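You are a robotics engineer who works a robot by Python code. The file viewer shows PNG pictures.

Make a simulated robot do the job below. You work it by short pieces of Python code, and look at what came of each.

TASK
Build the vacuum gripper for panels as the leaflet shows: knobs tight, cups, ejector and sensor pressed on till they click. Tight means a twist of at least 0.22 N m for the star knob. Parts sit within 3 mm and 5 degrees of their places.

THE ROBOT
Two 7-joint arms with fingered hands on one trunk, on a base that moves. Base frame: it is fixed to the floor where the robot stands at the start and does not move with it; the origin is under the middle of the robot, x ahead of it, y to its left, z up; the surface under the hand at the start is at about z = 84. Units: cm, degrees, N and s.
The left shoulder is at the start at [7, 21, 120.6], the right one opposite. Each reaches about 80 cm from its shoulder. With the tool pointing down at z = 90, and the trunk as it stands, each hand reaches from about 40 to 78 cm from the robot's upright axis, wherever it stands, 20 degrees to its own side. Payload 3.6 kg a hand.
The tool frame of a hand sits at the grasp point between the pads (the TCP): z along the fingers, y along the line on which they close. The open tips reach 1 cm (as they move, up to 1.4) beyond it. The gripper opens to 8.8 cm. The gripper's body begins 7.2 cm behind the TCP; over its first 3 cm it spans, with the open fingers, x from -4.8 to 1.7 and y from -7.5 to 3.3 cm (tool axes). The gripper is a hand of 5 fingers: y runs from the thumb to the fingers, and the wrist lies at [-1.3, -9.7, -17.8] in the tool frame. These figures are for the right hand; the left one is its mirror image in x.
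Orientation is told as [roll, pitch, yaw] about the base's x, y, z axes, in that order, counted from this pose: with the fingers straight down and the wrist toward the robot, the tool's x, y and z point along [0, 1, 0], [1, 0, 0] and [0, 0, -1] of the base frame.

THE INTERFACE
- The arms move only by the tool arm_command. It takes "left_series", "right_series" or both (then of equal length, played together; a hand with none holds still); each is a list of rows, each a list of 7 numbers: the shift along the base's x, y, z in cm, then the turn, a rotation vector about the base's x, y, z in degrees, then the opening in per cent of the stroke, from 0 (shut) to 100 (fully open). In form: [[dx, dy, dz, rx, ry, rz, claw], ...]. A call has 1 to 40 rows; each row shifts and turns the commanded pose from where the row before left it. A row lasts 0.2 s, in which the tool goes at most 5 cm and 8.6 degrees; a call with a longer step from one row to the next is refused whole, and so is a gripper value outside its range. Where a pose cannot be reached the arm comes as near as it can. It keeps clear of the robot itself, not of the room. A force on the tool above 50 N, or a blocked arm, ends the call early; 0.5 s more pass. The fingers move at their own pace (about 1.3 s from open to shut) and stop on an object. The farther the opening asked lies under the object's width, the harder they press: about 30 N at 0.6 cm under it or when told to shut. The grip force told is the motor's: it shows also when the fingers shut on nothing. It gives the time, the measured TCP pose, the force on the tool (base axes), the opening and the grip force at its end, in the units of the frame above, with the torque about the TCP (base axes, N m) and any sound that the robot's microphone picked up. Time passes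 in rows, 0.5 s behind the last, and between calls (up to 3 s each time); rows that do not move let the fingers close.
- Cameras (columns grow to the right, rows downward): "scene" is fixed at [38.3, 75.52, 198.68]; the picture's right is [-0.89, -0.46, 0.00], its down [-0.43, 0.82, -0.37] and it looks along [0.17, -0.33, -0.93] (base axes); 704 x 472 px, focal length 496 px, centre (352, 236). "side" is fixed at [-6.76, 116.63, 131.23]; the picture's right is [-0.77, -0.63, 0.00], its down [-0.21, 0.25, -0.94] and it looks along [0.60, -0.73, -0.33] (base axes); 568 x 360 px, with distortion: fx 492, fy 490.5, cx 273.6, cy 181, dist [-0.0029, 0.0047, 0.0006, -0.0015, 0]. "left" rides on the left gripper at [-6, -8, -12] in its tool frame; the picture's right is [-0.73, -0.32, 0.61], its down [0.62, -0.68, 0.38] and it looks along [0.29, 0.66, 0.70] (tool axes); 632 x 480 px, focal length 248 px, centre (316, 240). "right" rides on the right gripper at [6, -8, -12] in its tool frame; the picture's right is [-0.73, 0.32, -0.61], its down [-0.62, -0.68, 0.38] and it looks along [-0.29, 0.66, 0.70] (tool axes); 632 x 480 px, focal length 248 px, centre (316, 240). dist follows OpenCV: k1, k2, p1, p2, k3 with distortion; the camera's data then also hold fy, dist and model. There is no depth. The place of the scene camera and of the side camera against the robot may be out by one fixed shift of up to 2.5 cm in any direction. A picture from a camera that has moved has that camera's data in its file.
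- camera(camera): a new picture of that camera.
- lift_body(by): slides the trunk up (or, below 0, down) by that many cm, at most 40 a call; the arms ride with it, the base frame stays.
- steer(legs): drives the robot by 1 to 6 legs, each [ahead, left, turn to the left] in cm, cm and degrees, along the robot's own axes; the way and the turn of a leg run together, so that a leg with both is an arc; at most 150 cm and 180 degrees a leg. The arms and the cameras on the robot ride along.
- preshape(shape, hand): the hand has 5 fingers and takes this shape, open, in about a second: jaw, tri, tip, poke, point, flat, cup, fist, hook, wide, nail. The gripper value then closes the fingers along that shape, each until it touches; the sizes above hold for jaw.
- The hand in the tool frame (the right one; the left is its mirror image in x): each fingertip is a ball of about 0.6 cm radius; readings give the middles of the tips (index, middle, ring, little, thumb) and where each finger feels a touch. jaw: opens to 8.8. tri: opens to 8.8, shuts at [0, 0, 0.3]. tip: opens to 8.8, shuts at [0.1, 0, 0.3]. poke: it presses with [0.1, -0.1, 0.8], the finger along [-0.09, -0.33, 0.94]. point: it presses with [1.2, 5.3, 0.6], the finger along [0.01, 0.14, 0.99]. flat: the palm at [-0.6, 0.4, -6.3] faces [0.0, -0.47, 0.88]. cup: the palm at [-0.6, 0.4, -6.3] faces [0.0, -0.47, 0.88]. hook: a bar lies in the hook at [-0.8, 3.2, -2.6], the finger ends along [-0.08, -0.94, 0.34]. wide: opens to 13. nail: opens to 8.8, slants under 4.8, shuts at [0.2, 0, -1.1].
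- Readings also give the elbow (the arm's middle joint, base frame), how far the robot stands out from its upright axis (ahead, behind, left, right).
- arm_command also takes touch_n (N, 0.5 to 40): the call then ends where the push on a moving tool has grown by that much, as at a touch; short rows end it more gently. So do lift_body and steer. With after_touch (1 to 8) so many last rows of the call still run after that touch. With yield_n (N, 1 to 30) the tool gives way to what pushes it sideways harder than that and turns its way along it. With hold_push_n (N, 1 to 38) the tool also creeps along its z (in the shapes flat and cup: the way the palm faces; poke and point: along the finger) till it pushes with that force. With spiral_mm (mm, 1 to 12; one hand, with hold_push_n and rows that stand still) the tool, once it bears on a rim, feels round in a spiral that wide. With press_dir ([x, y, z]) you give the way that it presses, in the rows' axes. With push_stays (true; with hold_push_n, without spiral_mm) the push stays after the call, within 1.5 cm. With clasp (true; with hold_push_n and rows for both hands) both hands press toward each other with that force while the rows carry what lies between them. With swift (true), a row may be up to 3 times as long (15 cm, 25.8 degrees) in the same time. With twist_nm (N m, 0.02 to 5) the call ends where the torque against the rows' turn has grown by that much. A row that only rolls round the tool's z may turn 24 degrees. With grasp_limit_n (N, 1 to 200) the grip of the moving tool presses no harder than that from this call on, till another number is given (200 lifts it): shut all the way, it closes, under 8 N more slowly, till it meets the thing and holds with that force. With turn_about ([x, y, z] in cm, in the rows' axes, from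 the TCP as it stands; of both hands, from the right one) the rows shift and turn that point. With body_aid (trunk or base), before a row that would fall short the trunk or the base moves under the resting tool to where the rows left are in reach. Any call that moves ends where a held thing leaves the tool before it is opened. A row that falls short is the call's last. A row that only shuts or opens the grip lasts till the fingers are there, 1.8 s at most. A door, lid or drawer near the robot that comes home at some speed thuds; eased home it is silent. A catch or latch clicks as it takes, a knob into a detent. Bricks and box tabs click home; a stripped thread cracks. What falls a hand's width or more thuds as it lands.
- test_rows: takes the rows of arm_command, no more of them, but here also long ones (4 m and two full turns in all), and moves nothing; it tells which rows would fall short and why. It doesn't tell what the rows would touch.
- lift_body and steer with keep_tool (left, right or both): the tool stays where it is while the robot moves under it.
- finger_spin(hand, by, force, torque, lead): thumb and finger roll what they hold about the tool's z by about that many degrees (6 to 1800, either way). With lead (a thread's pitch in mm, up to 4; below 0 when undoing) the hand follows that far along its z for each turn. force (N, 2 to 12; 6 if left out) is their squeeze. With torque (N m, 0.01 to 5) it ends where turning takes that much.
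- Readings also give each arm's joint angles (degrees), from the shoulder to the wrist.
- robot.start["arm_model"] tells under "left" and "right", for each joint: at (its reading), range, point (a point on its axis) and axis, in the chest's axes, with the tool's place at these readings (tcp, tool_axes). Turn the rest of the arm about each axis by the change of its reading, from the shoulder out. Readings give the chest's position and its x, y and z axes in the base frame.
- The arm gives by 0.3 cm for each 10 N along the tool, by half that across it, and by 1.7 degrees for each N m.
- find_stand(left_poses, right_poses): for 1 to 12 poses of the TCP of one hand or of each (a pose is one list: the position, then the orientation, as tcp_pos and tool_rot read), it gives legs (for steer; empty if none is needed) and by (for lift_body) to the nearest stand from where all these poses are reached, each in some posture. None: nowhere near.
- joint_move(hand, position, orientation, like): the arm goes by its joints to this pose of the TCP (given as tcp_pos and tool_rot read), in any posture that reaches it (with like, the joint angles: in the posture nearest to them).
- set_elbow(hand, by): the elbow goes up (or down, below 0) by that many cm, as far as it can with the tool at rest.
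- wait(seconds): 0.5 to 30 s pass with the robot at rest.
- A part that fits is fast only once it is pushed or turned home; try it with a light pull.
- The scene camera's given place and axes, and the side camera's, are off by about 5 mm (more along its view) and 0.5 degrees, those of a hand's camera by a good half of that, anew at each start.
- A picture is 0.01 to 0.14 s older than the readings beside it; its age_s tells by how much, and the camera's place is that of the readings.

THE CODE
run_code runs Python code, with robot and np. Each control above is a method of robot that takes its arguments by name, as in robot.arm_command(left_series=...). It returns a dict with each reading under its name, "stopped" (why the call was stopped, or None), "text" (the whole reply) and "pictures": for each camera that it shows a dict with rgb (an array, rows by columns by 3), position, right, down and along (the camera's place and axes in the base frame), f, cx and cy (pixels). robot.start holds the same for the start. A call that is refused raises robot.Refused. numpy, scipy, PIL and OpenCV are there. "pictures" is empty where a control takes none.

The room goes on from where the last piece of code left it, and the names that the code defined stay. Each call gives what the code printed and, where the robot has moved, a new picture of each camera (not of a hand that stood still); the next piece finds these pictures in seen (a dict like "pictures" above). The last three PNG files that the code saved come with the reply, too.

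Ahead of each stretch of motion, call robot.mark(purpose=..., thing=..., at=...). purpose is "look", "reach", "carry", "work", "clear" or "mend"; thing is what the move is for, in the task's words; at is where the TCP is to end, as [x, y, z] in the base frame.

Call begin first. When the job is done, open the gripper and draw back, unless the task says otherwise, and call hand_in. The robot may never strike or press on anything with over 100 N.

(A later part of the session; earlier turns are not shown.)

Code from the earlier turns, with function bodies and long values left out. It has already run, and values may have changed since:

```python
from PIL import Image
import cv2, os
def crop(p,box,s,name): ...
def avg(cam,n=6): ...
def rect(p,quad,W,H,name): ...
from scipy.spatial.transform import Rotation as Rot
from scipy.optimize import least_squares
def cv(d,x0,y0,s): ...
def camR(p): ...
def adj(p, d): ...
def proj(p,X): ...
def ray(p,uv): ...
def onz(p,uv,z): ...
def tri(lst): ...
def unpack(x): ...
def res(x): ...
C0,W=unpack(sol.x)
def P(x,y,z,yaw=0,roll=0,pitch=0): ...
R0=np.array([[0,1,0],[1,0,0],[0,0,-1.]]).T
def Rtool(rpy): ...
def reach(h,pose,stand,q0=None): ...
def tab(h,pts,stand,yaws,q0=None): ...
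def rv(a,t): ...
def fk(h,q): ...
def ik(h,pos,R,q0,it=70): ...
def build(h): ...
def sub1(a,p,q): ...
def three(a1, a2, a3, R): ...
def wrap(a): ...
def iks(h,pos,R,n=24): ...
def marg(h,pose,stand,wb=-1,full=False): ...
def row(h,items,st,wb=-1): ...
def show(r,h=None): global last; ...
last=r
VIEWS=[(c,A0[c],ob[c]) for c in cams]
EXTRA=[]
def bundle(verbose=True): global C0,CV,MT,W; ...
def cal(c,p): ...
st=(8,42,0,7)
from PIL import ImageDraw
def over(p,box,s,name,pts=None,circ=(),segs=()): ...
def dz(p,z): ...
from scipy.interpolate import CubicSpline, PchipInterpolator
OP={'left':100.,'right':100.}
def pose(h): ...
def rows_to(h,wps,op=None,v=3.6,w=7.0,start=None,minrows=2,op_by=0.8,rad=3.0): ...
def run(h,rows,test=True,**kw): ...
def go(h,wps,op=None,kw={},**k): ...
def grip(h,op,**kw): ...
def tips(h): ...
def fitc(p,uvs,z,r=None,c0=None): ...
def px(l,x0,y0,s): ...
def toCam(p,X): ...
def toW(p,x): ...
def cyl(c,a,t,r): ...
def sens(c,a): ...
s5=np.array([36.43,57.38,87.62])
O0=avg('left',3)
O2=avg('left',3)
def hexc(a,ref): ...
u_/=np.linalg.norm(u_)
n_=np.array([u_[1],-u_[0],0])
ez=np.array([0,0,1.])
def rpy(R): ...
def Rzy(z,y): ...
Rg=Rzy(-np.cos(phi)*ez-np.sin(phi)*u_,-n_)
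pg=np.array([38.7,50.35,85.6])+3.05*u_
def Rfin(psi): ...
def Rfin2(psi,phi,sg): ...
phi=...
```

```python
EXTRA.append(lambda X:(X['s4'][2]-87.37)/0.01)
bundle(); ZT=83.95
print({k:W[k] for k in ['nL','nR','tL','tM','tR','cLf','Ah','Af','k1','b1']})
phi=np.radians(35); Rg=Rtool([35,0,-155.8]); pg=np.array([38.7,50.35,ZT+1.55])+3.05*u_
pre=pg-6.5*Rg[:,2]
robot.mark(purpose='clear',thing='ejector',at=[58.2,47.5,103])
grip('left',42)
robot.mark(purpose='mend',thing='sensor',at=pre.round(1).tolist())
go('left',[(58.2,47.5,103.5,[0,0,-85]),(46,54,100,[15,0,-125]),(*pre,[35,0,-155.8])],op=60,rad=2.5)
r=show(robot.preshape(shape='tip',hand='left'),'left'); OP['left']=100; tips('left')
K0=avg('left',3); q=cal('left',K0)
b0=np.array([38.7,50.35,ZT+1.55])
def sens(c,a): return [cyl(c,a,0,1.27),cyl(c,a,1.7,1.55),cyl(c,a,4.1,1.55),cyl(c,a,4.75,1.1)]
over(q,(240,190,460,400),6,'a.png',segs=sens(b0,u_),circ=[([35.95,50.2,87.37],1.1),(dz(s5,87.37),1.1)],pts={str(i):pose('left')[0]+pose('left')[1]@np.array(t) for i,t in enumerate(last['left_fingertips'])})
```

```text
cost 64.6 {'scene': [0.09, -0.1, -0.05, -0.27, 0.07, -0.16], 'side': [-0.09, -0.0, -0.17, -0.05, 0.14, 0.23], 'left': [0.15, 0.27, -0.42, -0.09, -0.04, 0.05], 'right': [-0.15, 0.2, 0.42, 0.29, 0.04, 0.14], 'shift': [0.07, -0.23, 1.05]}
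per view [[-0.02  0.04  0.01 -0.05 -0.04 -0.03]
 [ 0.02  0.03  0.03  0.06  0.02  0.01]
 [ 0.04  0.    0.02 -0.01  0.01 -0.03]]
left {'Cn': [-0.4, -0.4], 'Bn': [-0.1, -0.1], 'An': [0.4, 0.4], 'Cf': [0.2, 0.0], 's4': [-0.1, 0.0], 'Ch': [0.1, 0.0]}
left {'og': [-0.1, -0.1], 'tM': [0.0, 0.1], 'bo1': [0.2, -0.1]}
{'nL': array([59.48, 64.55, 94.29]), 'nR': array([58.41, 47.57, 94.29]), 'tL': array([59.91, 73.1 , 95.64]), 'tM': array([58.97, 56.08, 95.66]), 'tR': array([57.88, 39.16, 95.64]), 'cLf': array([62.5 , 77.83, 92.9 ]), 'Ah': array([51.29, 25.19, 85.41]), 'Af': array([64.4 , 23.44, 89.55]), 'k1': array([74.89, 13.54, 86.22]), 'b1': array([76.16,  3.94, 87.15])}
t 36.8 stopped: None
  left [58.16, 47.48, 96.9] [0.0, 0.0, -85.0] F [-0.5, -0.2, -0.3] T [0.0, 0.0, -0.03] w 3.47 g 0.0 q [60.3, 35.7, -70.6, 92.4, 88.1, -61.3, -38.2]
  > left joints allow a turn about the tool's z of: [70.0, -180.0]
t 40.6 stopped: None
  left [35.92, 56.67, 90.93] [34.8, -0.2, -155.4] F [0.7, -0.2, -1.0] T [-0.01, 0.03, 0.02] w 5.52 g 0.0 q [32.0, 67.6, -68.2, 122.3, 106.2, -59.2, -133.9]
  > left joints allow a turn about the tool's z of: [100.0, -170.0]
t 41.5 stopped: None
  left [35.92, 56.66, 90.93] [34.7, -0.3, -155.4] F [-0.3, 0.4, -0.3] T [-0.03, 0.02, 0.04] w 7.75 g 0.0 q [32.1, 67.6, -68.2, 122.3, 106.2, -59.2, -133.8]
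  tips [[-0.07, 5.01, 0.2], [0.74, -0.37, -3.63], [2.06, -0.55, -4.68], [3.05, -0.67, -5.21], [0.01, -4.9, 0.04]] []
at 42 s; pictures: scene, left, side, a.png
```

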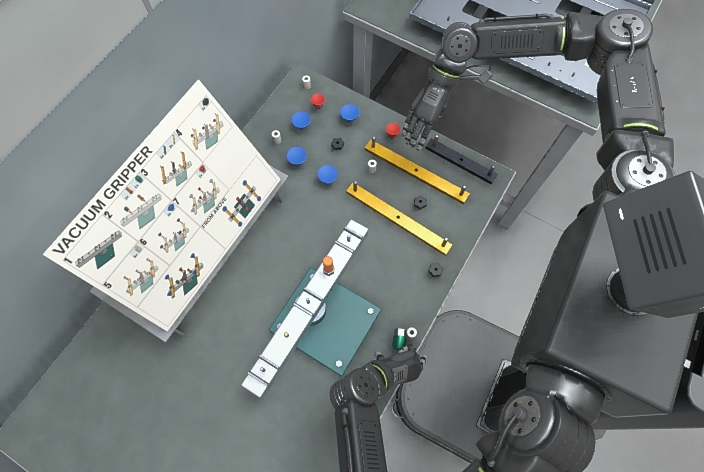

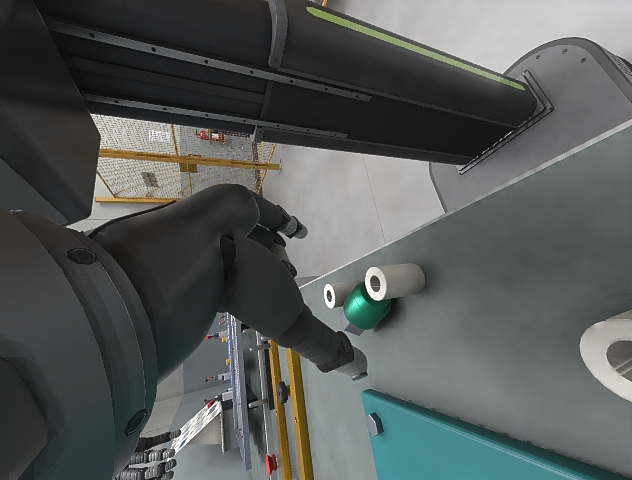

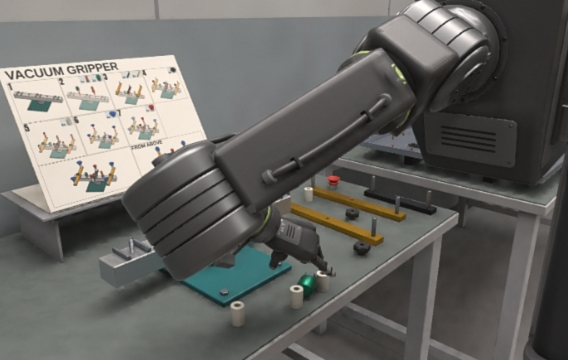

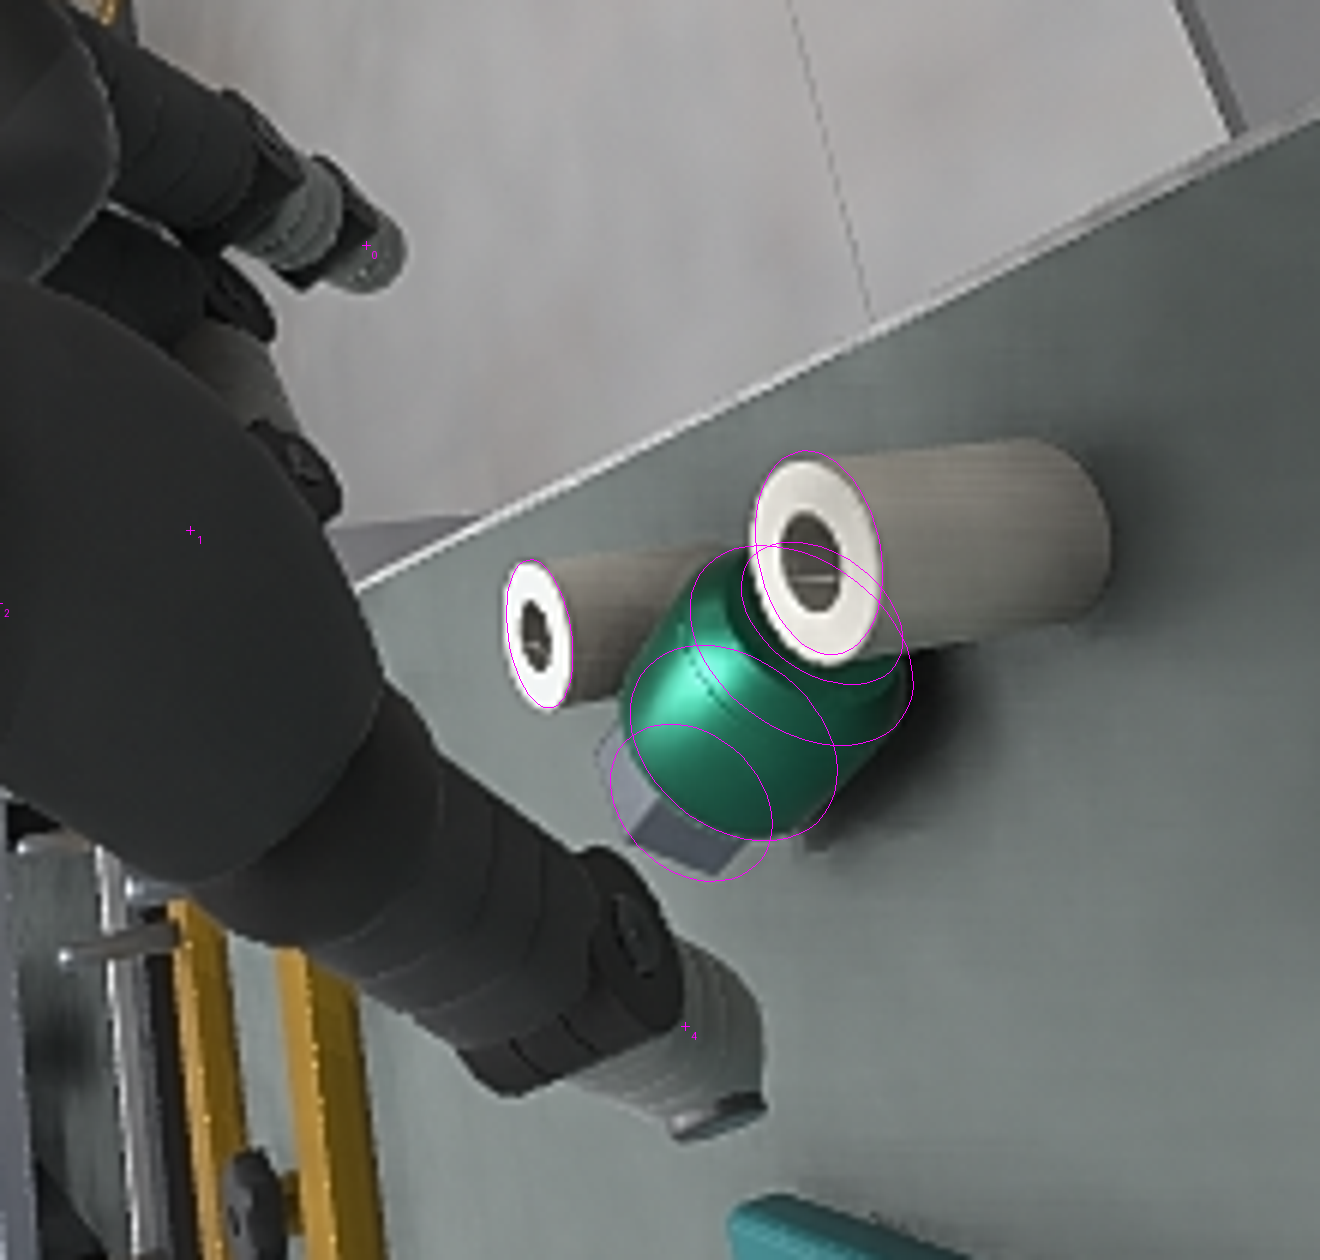

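```python
from scipy.spatial import ConvexHull
def contour(p,box,fn,thr,excl=None,s=4,seed=None):
    im=cv2.resize(p['rgb'][box[1]:box[3],box[0]:box[2]].astype(np.float32),None,fx=s,fy=s,interpolation=cv2.INTER_CUBIC)
    m=(fn(im)>thr).astype(np.uint8); cs,_=cv2.findContours(m,cv2.RETR_EXTERNAL,cv2.CHAIN_APPROX_NONE)
    c=max(cs,key=cv2.contourArea)[:,0,:] if seed is None else max(cs,key=lambda c:cv2.pointPolygonTest(c,((seed[0]-box[0])*s,(seed[1]-box[1])*s),True))[:,0,:]
    if excl is not None:
        e=cv2.dilate(excl(im).astype(np.uint8),np.ones((4*s+1,4*s+1),np.uint8)); c=c[e[c[:,1],c[:,0]]==0]
    return (c[::3]+.5)/s+np.array(box[:2])
def hulld(q,circs,E):
    Pp=proj(q,np.vstack(circs)); eq=ConvexHull(Pp).equations; return (E@eq[:,:2].T+eq[:,2]).max(1)
def drawE(p,box,s,E,segs,name):
    over(p,box,s,name,segs=segs); im=Image.open(name); d=ImageDraw.Draw(im)
    for e in (E-np.array(box[:2]))*s: d.ellipse([e[0]-1,e[1]-1,e[0]+1,e[1]+1],fill=(255,255,0))
    im.save(name); return im
green=lambda im:(im[...,1]-im[...,0])/(im[...,1]+im[...,0]+20)
white=lambda im:(im.min(-1)>125)&(np.abs(im[...,0]-im[...,1])<15)&(im[...,0]>im[...,2]+2)
Hx=[v for v in VIEWS if v[0]=='left'][-1][1]
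vs=[(cal('left',Hx),(440,200,520,270)),(cal('left',K0),(330,270,400,340)),(cal('left',O0),(280,170,345,235)),(cal('left',O2),(295,185,360,245))]
Es=[contour(q,b,green,0.2,white) for q,b in vs]
def mod(x):
    a=np.array([np.cos(x[3])*np.cos(x[4]),np.sin(x[3])*np.cos(x[4]),np.sin(x[4])]); c=x[:3]
    return [cyl(c,a,0,x[5]),cyl(c,a,x[6],x[7]),cyl(c,a,x[8],x[9])]
x0=np.r_[b0+1.7*u_,np.arctan2(u_[1],u_[0]),0,1.55,2.4,1.55,3.05,1.1]
s=least_squares(lambda x:np.r_[np.concatenate([hulld(q,mod(x),E) for (q,b),E in zip(vs,Es)]),(x-x0)*.5],x0,loss='cauchy',f_scale=.4); print(s.x,np.degrees(s.x[3:5]),x0)
ims=[drawE(q,(b[0],b[1],b[0]+80,b[1]+70),8,E,mod(s.x),'a.png') for (q,b),E in zip(vs,Es)]
Image.fromarray(np.vstack([np.hstack(ims[:2]),np.hstack(ims[2:])])).save('a.png')
```

```text
[37.96 52.   85.69  1.93 -0.    1.44  2.06  1.53  2.46  1.37] [110.84  -0.17] [38.   51.9  85.5   1.99  0.    1.55  2.4   1.55  3.05  1.1 ]
at 42 s; pictures: a.png
```

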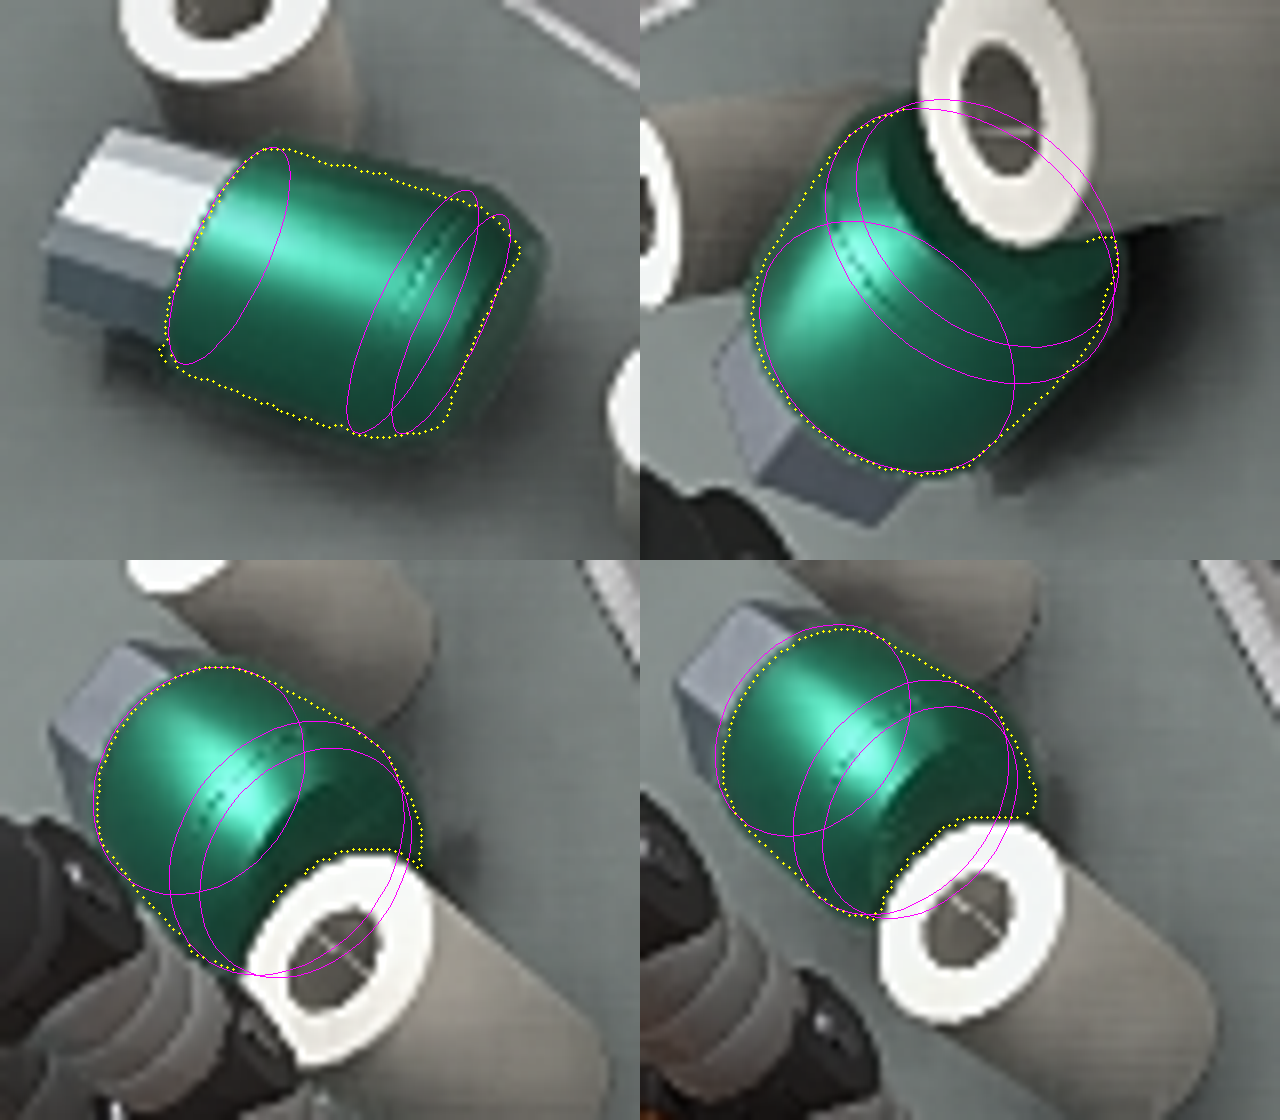

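```python
Es=[contour(q,b,green,0.105,white) for q,b in vs]
s=least_squares(lambda x:np.r_[np.concatenate([hulld(q,mod(x),E) for (q,b),E in zip(vs,Es)]),(x-x0)*.5],x0,loss='cauchy',f_scale=.4); print(s.x,np.degrees(s.x[3:5]),x0)
ims=[drawE(q,(b[0],b[1],b[0]+80,b[1]+70),8,E,mod(s.x),'a.png') for (q,b),E in zip(vs,Es)]
Image.fromarray(np.vstack([np.hstack(ims[:2]),np.hstack(ims[2:])])).save('a.png'); xs=s.x
```

```text
[37.93 52.   85.64  1.93  0.01  1.53  2.15  1.6   2.8   1.29] [110.32   0.49] [38.   51.9  85.5   1.99  0.    1.55  2.4   1.55  3.05  1.1 ]
at 42 s; pictures: a.png
```

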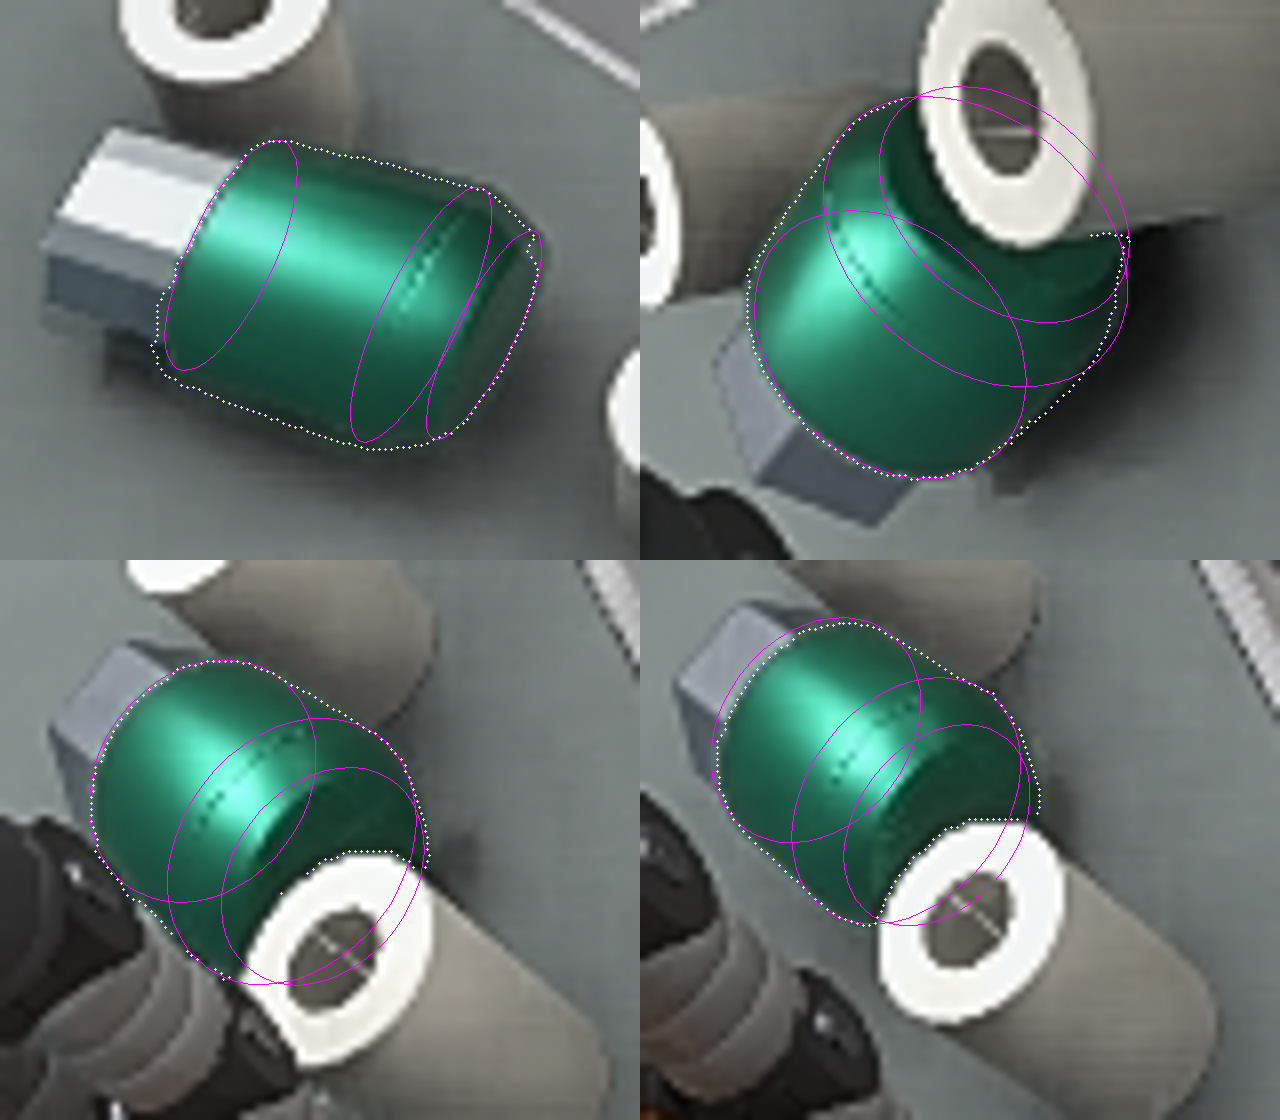

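```python
Rg=Rtool([35,0,-158]); pg=np.array([37.5,53.1,85.6]); tg=pg-0.25*Rg[:,2]
robot.mark(purpose='mend',thing='sensor',at=tg.round(1).tolist())
go('left',[(*(tg-3.0*Rg[:,2]+[0,0,.5]),[35,0,-158]),(*tg,[35,0,-158])],op=48,v=1.0,op_by=.4); tips('left'); print(tg)
K1=avg('left',3); q=cal('left',K1)
over(q,(240,190,460,400),6,'a.png',segs=mod(xs),circ=[([35.95,50.2,87.37],1.1),(dz(s5,87.37),1.1)],pts={str(i):pose('left')[0]+pose('left')[1]@np.array(t) for i,t in enumerate(last['left_fingertips'])})
```

```text
t 43.9 stopped: None
  left [37.47, 53.23, 85.8] [34.9, 0.4, -158.4] F [-0.2, -0.3, -0.4] T [0.02, -0.02, -0.04] w 4.29 g 0.0 q [32.9, 56.2, -72.6, 111.9, 101.2, -59.4, -135.9]
  > left joints allow a turn about the tool's z of: [130.0, -230.0]
  tips [[-0.01, 2.72, 0.28], [0.69, -0.31, -3.91], [2.14, -0.53, -4.57], [3.05, -0.67, -5.21], [-0.07, -2.79, 0.18]] []
[37.45 53.23 85.8 ]
at 44 s; pictures: scene, left, side, a.png
```

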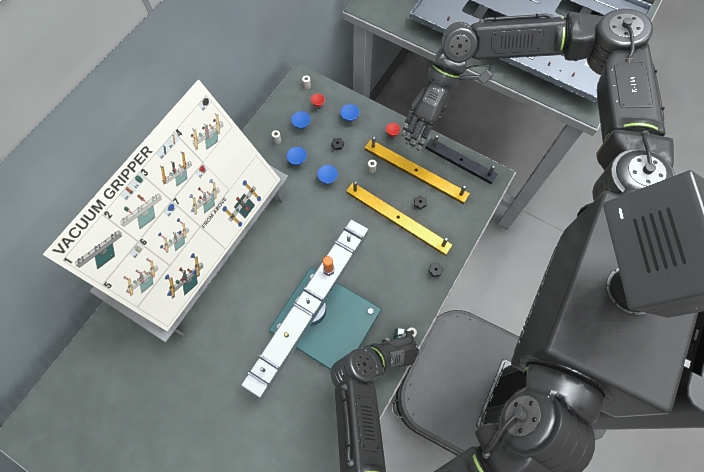

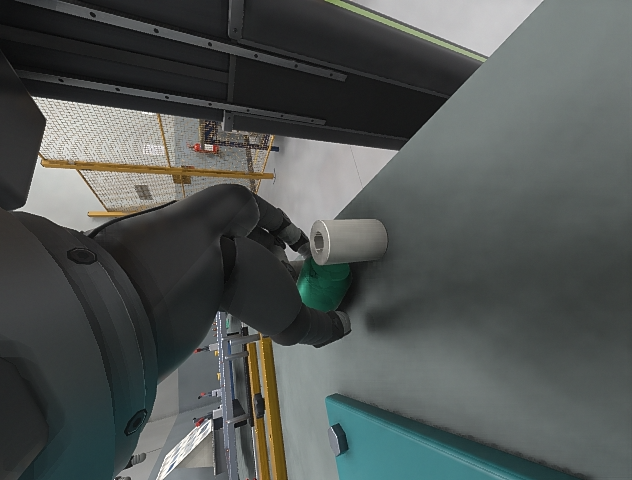

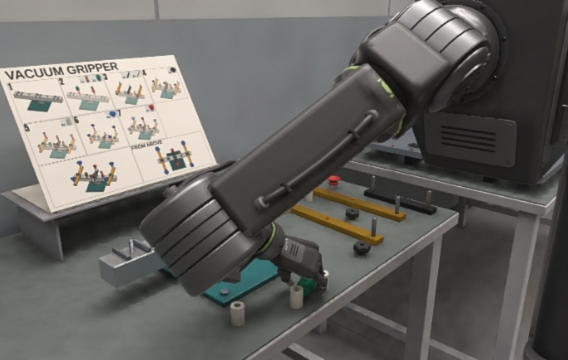

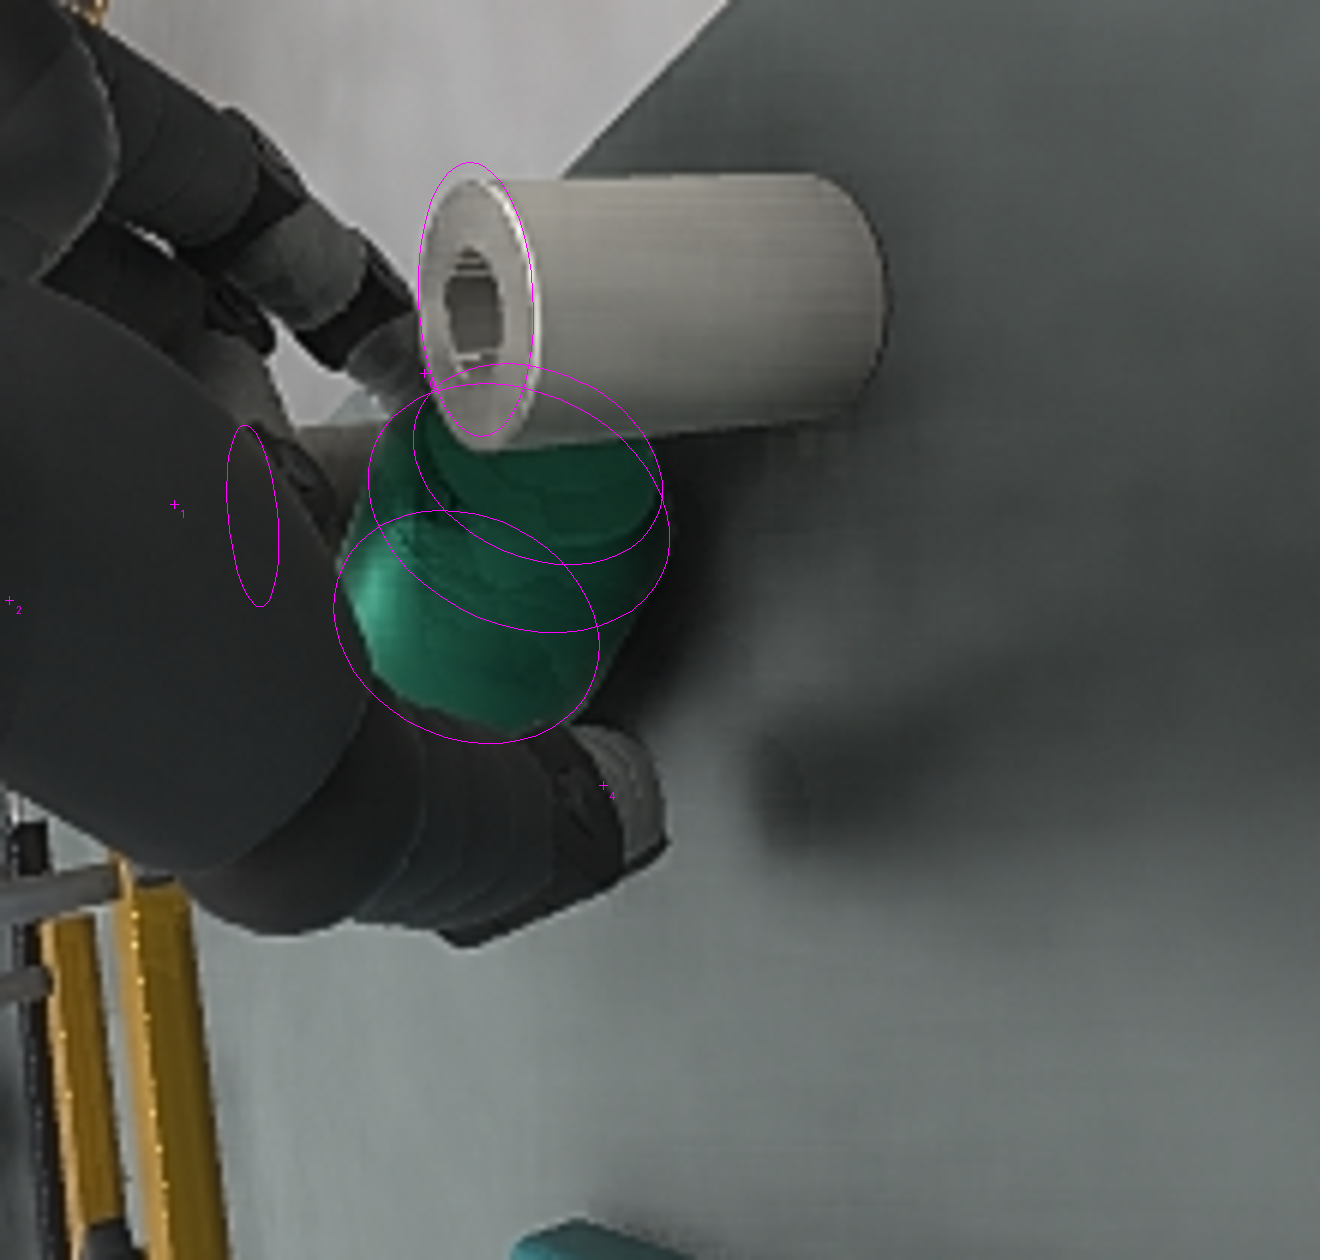

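```python
grip('left',0,grasp_limit_n=6); tips('left')
K2=avg('left',3)
if last['left_width']>2.2:
    p,_=pose('left'); go('left',[p+[0.3,0,2.0],p+[2.5,1.0,5.0]],v=1.0); tips('left')
K3=avg('left',3)
Image.fromarray(np.hstack([np.array(crop(x,(260,220,390,340),5,'a.png')) for x in (K2,K3)])).save('a.png')
```

```text
t 45.6 stopped: None
  left [37.46, 53.22, 85.8] [35.0, 0.3, -158.4] F [0.0, 0.6, -0.4] T [0.0, -0.01, -0.03] w 2.98 g 6.6 q [32.9, 56.2, -72.6, 111.9, 101.2, -59.4, -135.9]
  > left joints allow a turn about the tool's z of: [130.0, -230.0]
  tips [[-0.05, 1.94, 0.34], [0.72, -0.26, -4.4], [2.09, -0.67, -5.12], [3.04, -0.62, -5.53], [0.07, -2.11, 0.2]] [('left_touch', [[0.0, 1.61, 0.31], None, None, None, [-0.01, -1.57, 0.29]])]
t 47.8 stopped: None
  left [39.85, 54.16, 90.86] [35.0, 0.3, -158.4] F [-0.3, 0.3, -0.5] T [-0.01, 0.0, -0.01] w 2.85 g 5.9 q [37.6, 58.6, -68.6, 114.7, 105.8, -64.9, -132.8]
  > left joints allow a turn about the tool's z of: [140.0, -180.0]
  tips [[-0.05, 1.94, 0.34], [0.76, -0.23, -4.92], [2.08, -0.45, -5.56], [3.12, -0.52, -5.87], [0.07, -2.11, 0.2]] [('left_touch', [[0.0, 1.6, 0.31], None, None, None, [-0.04, -1.61, 0.33]])]
at 48 s; pictures: scene, left, side, a.png
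```

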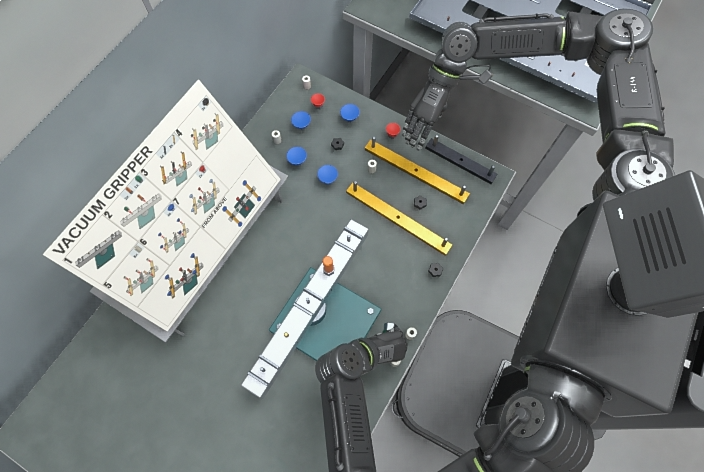

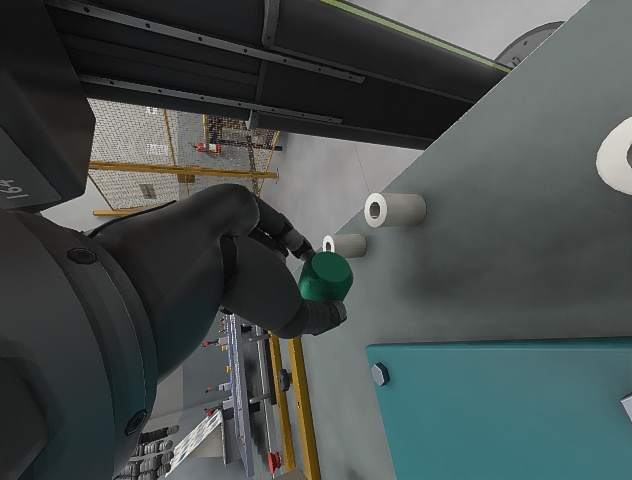

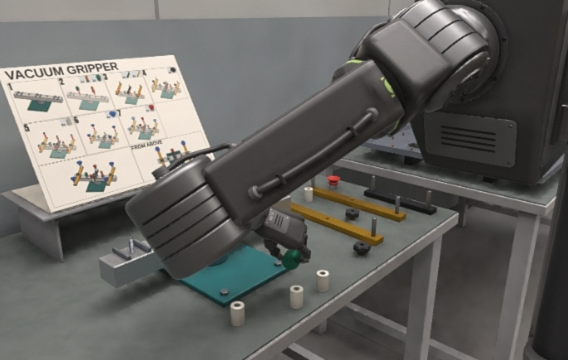

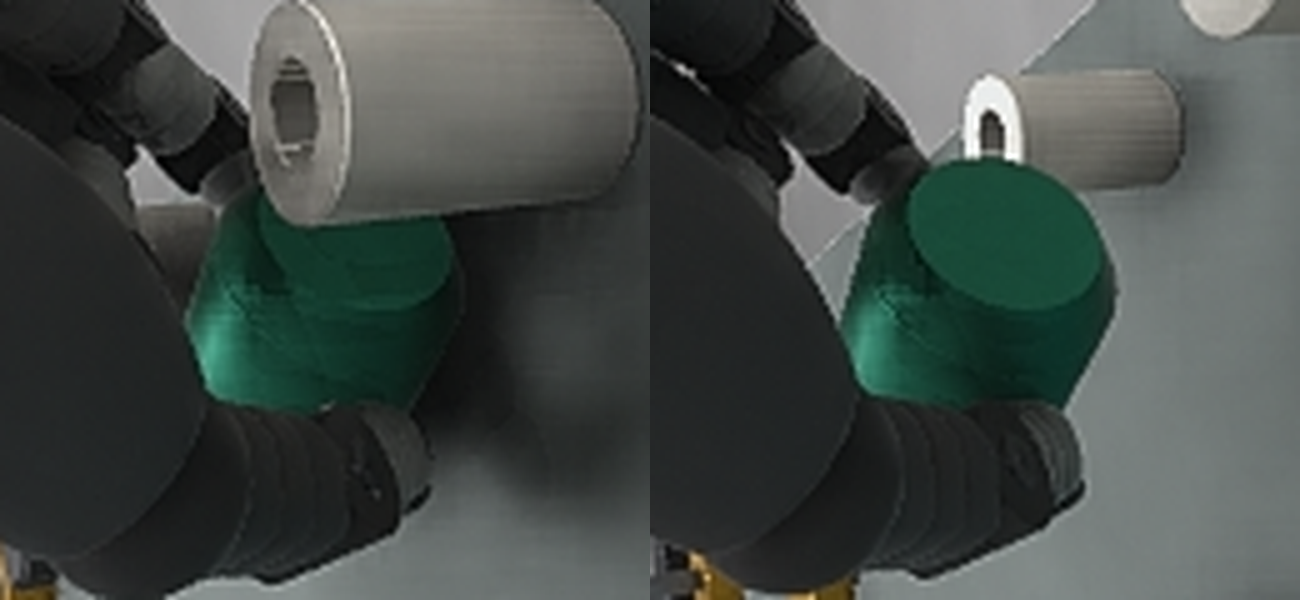

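```python
def rows_fn(h,f,n,op=None):
    k=np.arange(n)+.5; sp=np.minimum(1,np.minimum(k/2.5,(n-k)/3.5)); s=np.r_[0,np.cumsum(sp)]/sp.sum()
    p0,R_=pose(h); out=[]
    for t in s[1:]:
        p,R=f(t); out.append([*map(float,p-p0),*map(float,Rot.from_matrix(R@R_.T).as_rotvec(degrees=True)),OP[h] if op is None else op]); p0,R_=p,R
    return out
p0=pose('left')[0]
ps=PchipInterpolator([0,.25,.6,.88,1],[p0,[45,57,97],[50,61,100.5],[58.3,64.2,100.8],[59.4,64.55,99.3]])
ya=lambda t:-158.4+(42+158.4)*min(1,t/.95); ro=PchipInterpolator([0,.3,.55,.95,1],[35,8,-15,-55,-55])
f=lambda t:(ps(t),Rtool([float(ro(t)),0,ya(t)]))
for t in np.linspace(0,1,9):
    p,R=f(t); m_=marg('left',[*p,*rpy(R)],st,full=True); print(p,rpy(R),round(m_[0]),m_[1],p+R@[-6,-8,-12])
rows=rows_fn('left',f,37); print(np.abs(np.array(rows)).max(0),max(np.linalg.norm(r[3:6]) for r in rows))
print(robot.test_rows(left_series=rows)['text'])
```

```text
[39.85 54.16 90.86] [  35.     0.  -158.4] 29 [  71.52   58.37 -110.33  113.57  123.01  -48.45 -142.75] [42.95 68.07 97.25]
[42.62 55.58 94.43] [  23.83    0.   -132.03] 23 [ 51.31  64.61 -78.55 121.49 102.01 -52.33 -99.11] [ 40.3   68.44 102.99]
[45. 57. 97.] [  12.54   -0.   -105.66] 20 [ 42.42  64.18 -61.74 123.91  90.61 -56.74 -62.72] [ 39.01  66.99 107.41]
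[46.78 58.43 98.72] [  1.19   0.   -79.29] 21 [ 46.17  66.03 -62.07 123.49  86.77 -55.12 -31.97] [ 39.15  65.13 110.59]
[ 48.36  59.86 100.01] [-10.28   0.   -52.93] 21 [ 42.83  68.66 -56.79 122.72  83.78 -52.43  -4.62] [ 40.54  63.97 112.89]
[ 50.57  61.3  100.55] [-23.42   0.   -26.56] 23 [ 17.54  63.61 -27.47 121.39  76.34 -55.09  18.54] [ 43.08  64.22 113.94]
[ 54.74  62.98 100.73] [-39.78   0.    -0.19] 26 [  7.23  61.56 -18.95 118.25  68.39 -42.94  44.07] [ 46.75  66.07 113.79]
[ 58.23  64.18 100.8 ] [-52.4    0.    26.18] 23 [  2.03  58.85 -20.06 120.97  30.02 -35.26  93.86] [ 48.47  65.89 112.88]
[59.4  64.55 99.3 ] [-55.   0.  42.] 22 [  5.23  55.91 -29.33 122.39   1.55 -45.84 124.4 ] [ 49.18  63.94 111.1 ]
[1.06 0.4  0.87 3.84 2.66 6.19 0.  ] 7.318194728999445
every row is in reach
left fingertips at the last pose, as now bent (base frame): [[61.0, 65.7, 99.1], [56.4, 67.7, 101.5], [55.4, 68.5, 100.7], [54.7, 69.2, 100.1], [58.0, 63.1, 99.1]]
at 48 s; pictures: scene, side
```

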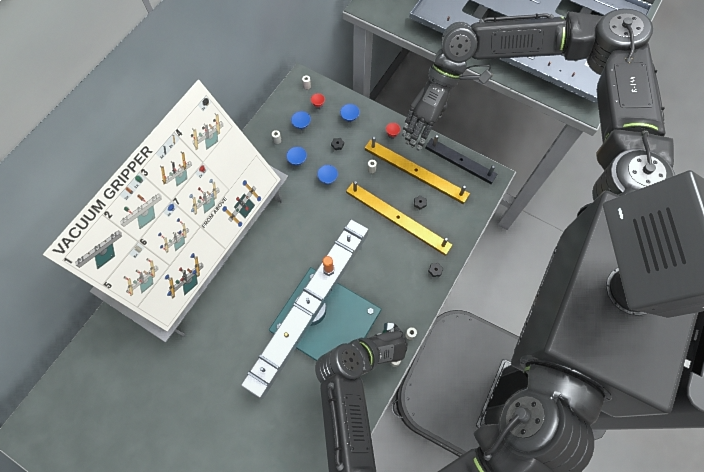

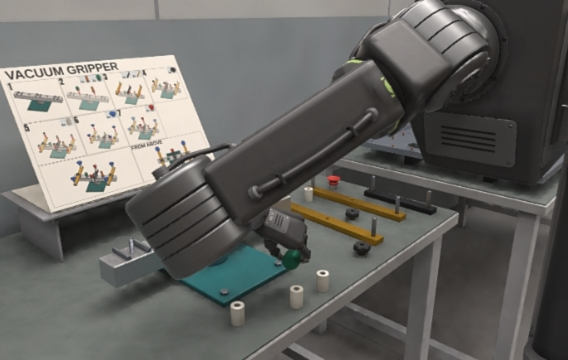

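```python
robot.mark(purpose='carry',thing='sensor',at=[59.4,64.5,96.0])
run('left',rows,test=False); tips('left')
H=avg('left',4); q=cal('left',H); Hd=avg('side',5); Hs=avg('scene',4)
over(q,(270,210,450,370),7,'a.png',pts={'nL':W['nL'],'tM':W['tM'],'tL':W['tL']},circ=[(W['nL'],.45),(dz(W['nL'],92.9),.45)])
crop(Hd,(140,180,210,250),12,'b.png')
```

```text
t 55.5 stopped: None
  left [59.47, 64.62, 99.28] [-54.9, 0.2, 42.0] F [1.4, -0.4, -0.2] T [-0.02, 0.0, 0.01] w 2.75 g 2.7 q [7.1, 58.1, -31.8, 123.1, 1.2, -46.1, 127.1]
  > left joints allow a turn about the tool's z of: [330.0, -90.0]
  tips [[-0.05, 1.94, 0.34], [0.68, -0.24, -4.58], [2.11, -0.47, -5.22], [3.02, -0.55, -5.67], [0.11, -2.07, 0.2]] [('left_touch', [[0.03, 1.46, 0.38], None, None, None, [-0.01, -1.62, 0.23]])]
at 55 s; pictures: scene, left, side, a.png, b.png
```

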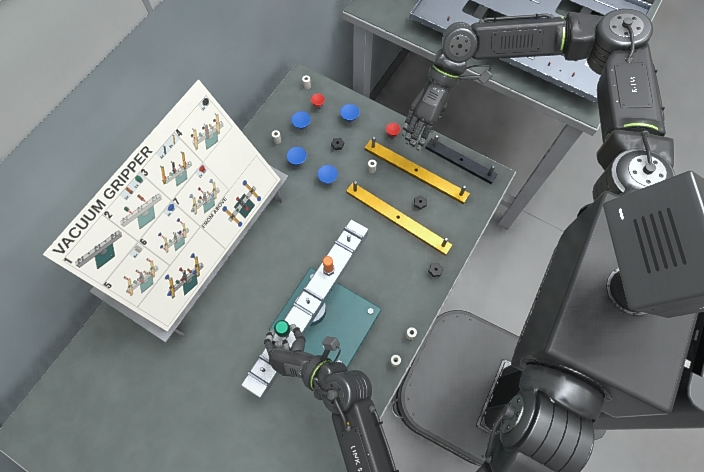

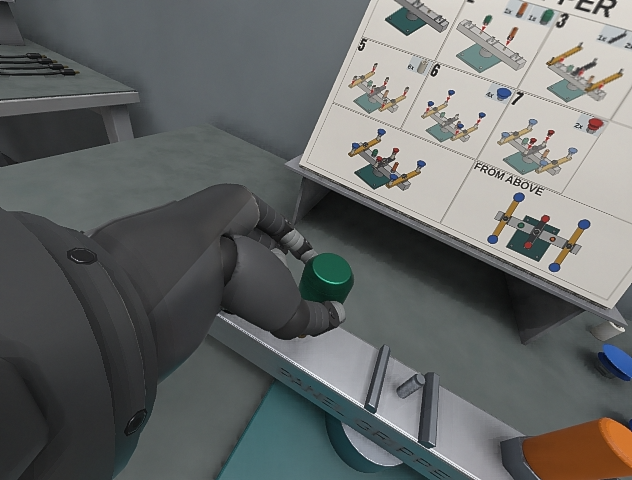

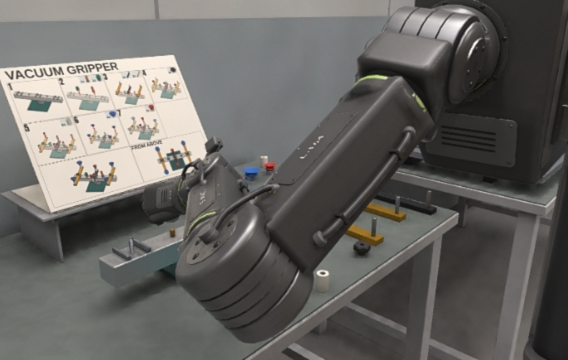

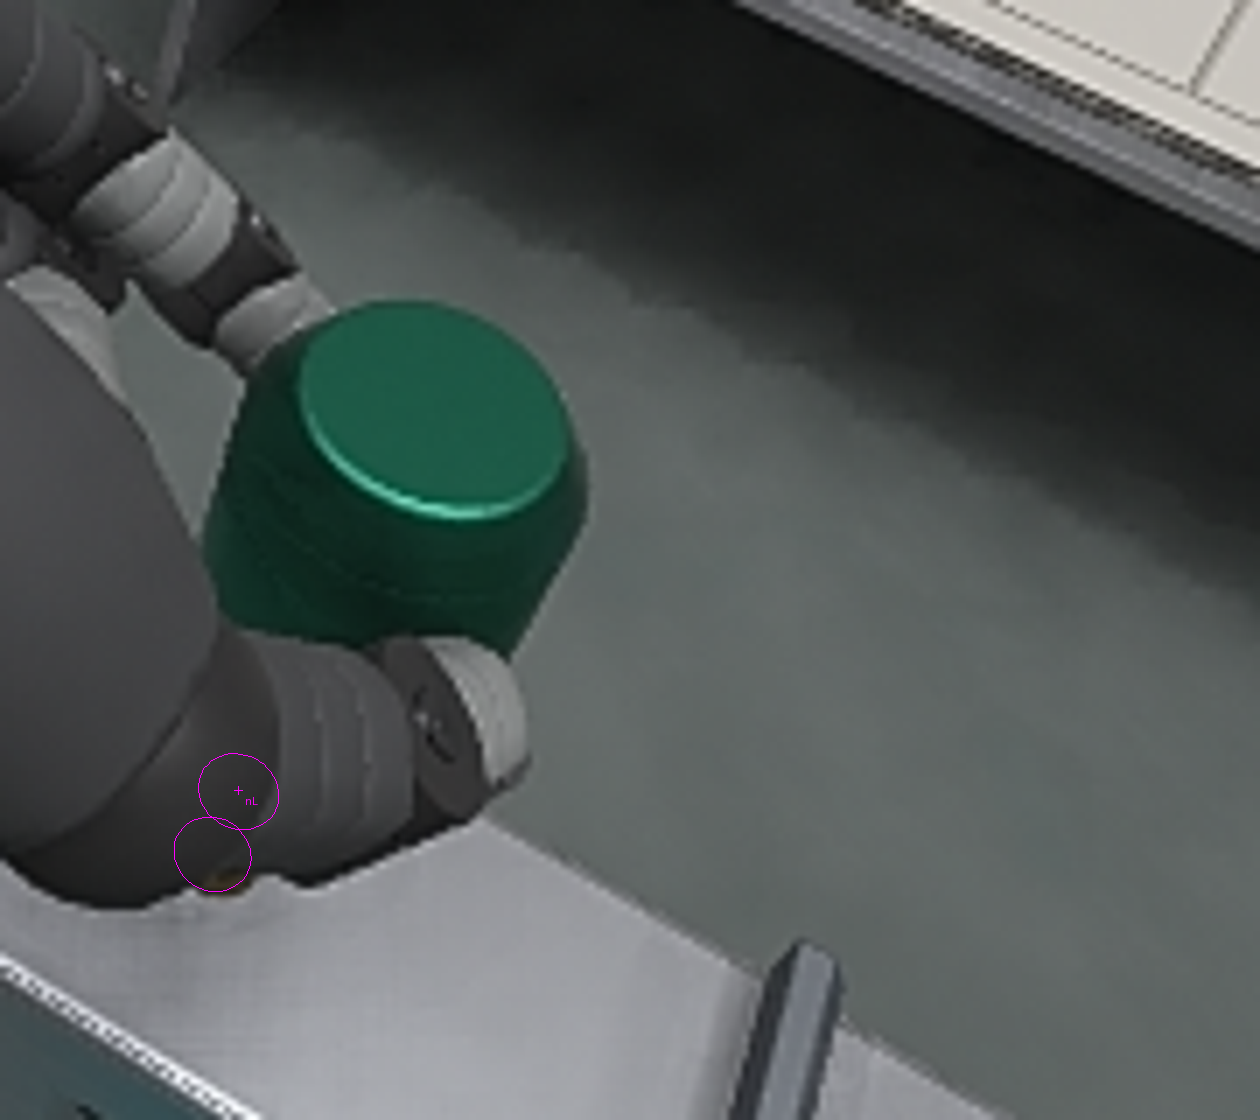

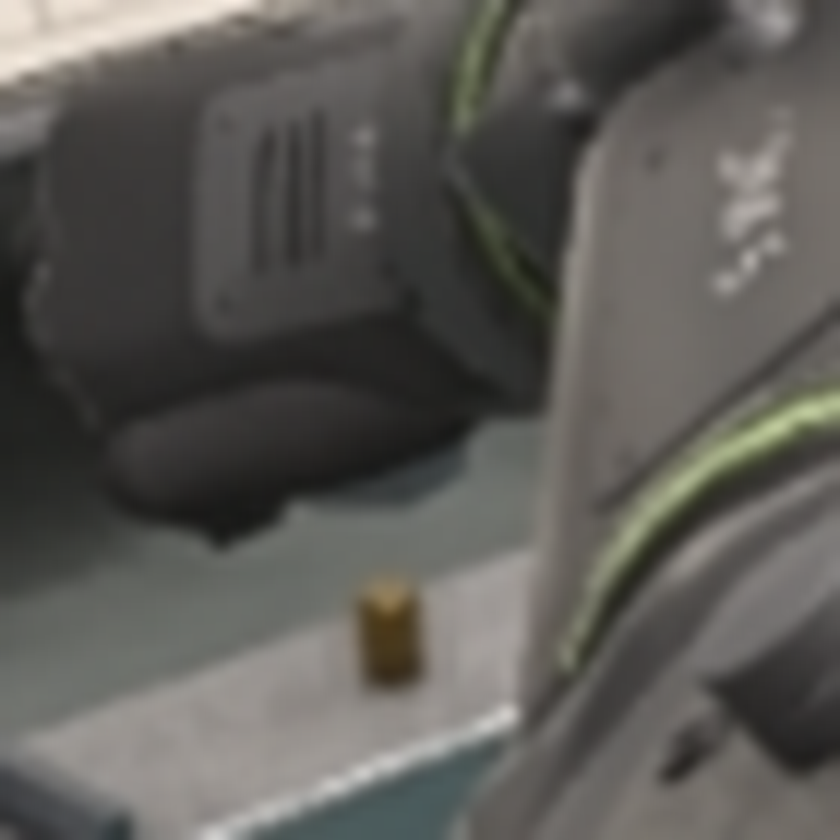

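```python
E=contour(q,(285,240,365,315),green,0.105)
E=np.array([e for e in E if (e[1]<298 and not (e[0]<302 and e[1]>286))])
top=np.array(px([(405,301),(470,312),(530,350),(568,410),(570,462),(535,503),(470,519),(400,507),(340,470),(305,415),(303,365),(335,318)],270,210,7))
p_,R_=pose('left'); pc=p_+R_@np.array([0.02,-0.07,0.28])
def modv(x):
    a=np.array([x[3],x[4],1]); return [cyl(x[:3],a,0,1.57),cyl(x[:3],a,2.17,1.6),cyl(x[:3],a,2.85,x[5])]
def rs(x):
    m_=modv(x); a=np.array([x[3],x[4],1]); a/=np.linalg.norm(a); d=pc-x[:3]; d-=a*(a@d)
    return np.r_[hulld(q,m_,E)*.6,hulld(q,m_[2:],top)*2,d/0.15,(pc[2]-x[2]-1.15)/.2]
s=least_squares(rs,np.r_[pc-[0,0,1.15],0,0,1.15],loss='soft_l1'); x=s.x; a=np.array([x[3],x[4],1]); a/=np.linalg.norm(a)
bot=x[:3]-1.75*a; print(x,'tilt',np.degrees(a[:2]),'bottom',bot,'pinch',pc,'nL',W['nL'])
drawE(q,(280,230,380,330),9,E,modv(x),'a.png')
sH=dict(C0['scene']); sH['rgb']=Hs['rgb']; over(sH,(265,310,300,345),20,'b.png',segs=modv(x))
over(q,(340,320,632,480),4.5,'c.png',pts={'tM':W['tM']},circ=[(W['tM'],.4),(dz(W['tM'],92.9),.4),(dz(W['nR'],99.6),1.0)])
sD=dict(C0['side']); sD['rgb']=Hd['rgb']; print('side',(proj(sD,bot)-[140,180])*12,(proj(sD,W['nL'])-[140,180])*12)
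```

```text
[59.82 64.3  97.84 -0.03 -0.01  1.23] tilt [-1.88 -0.35] bottom [59.88 64.31 96.09] pinch [59.56 64.41 99.1 ] nL [59.48 64.55 94.29]
side [378.32 477.27] [390.78 596.78]
at 55 s; pictures: a.png, b.png, c.png
```

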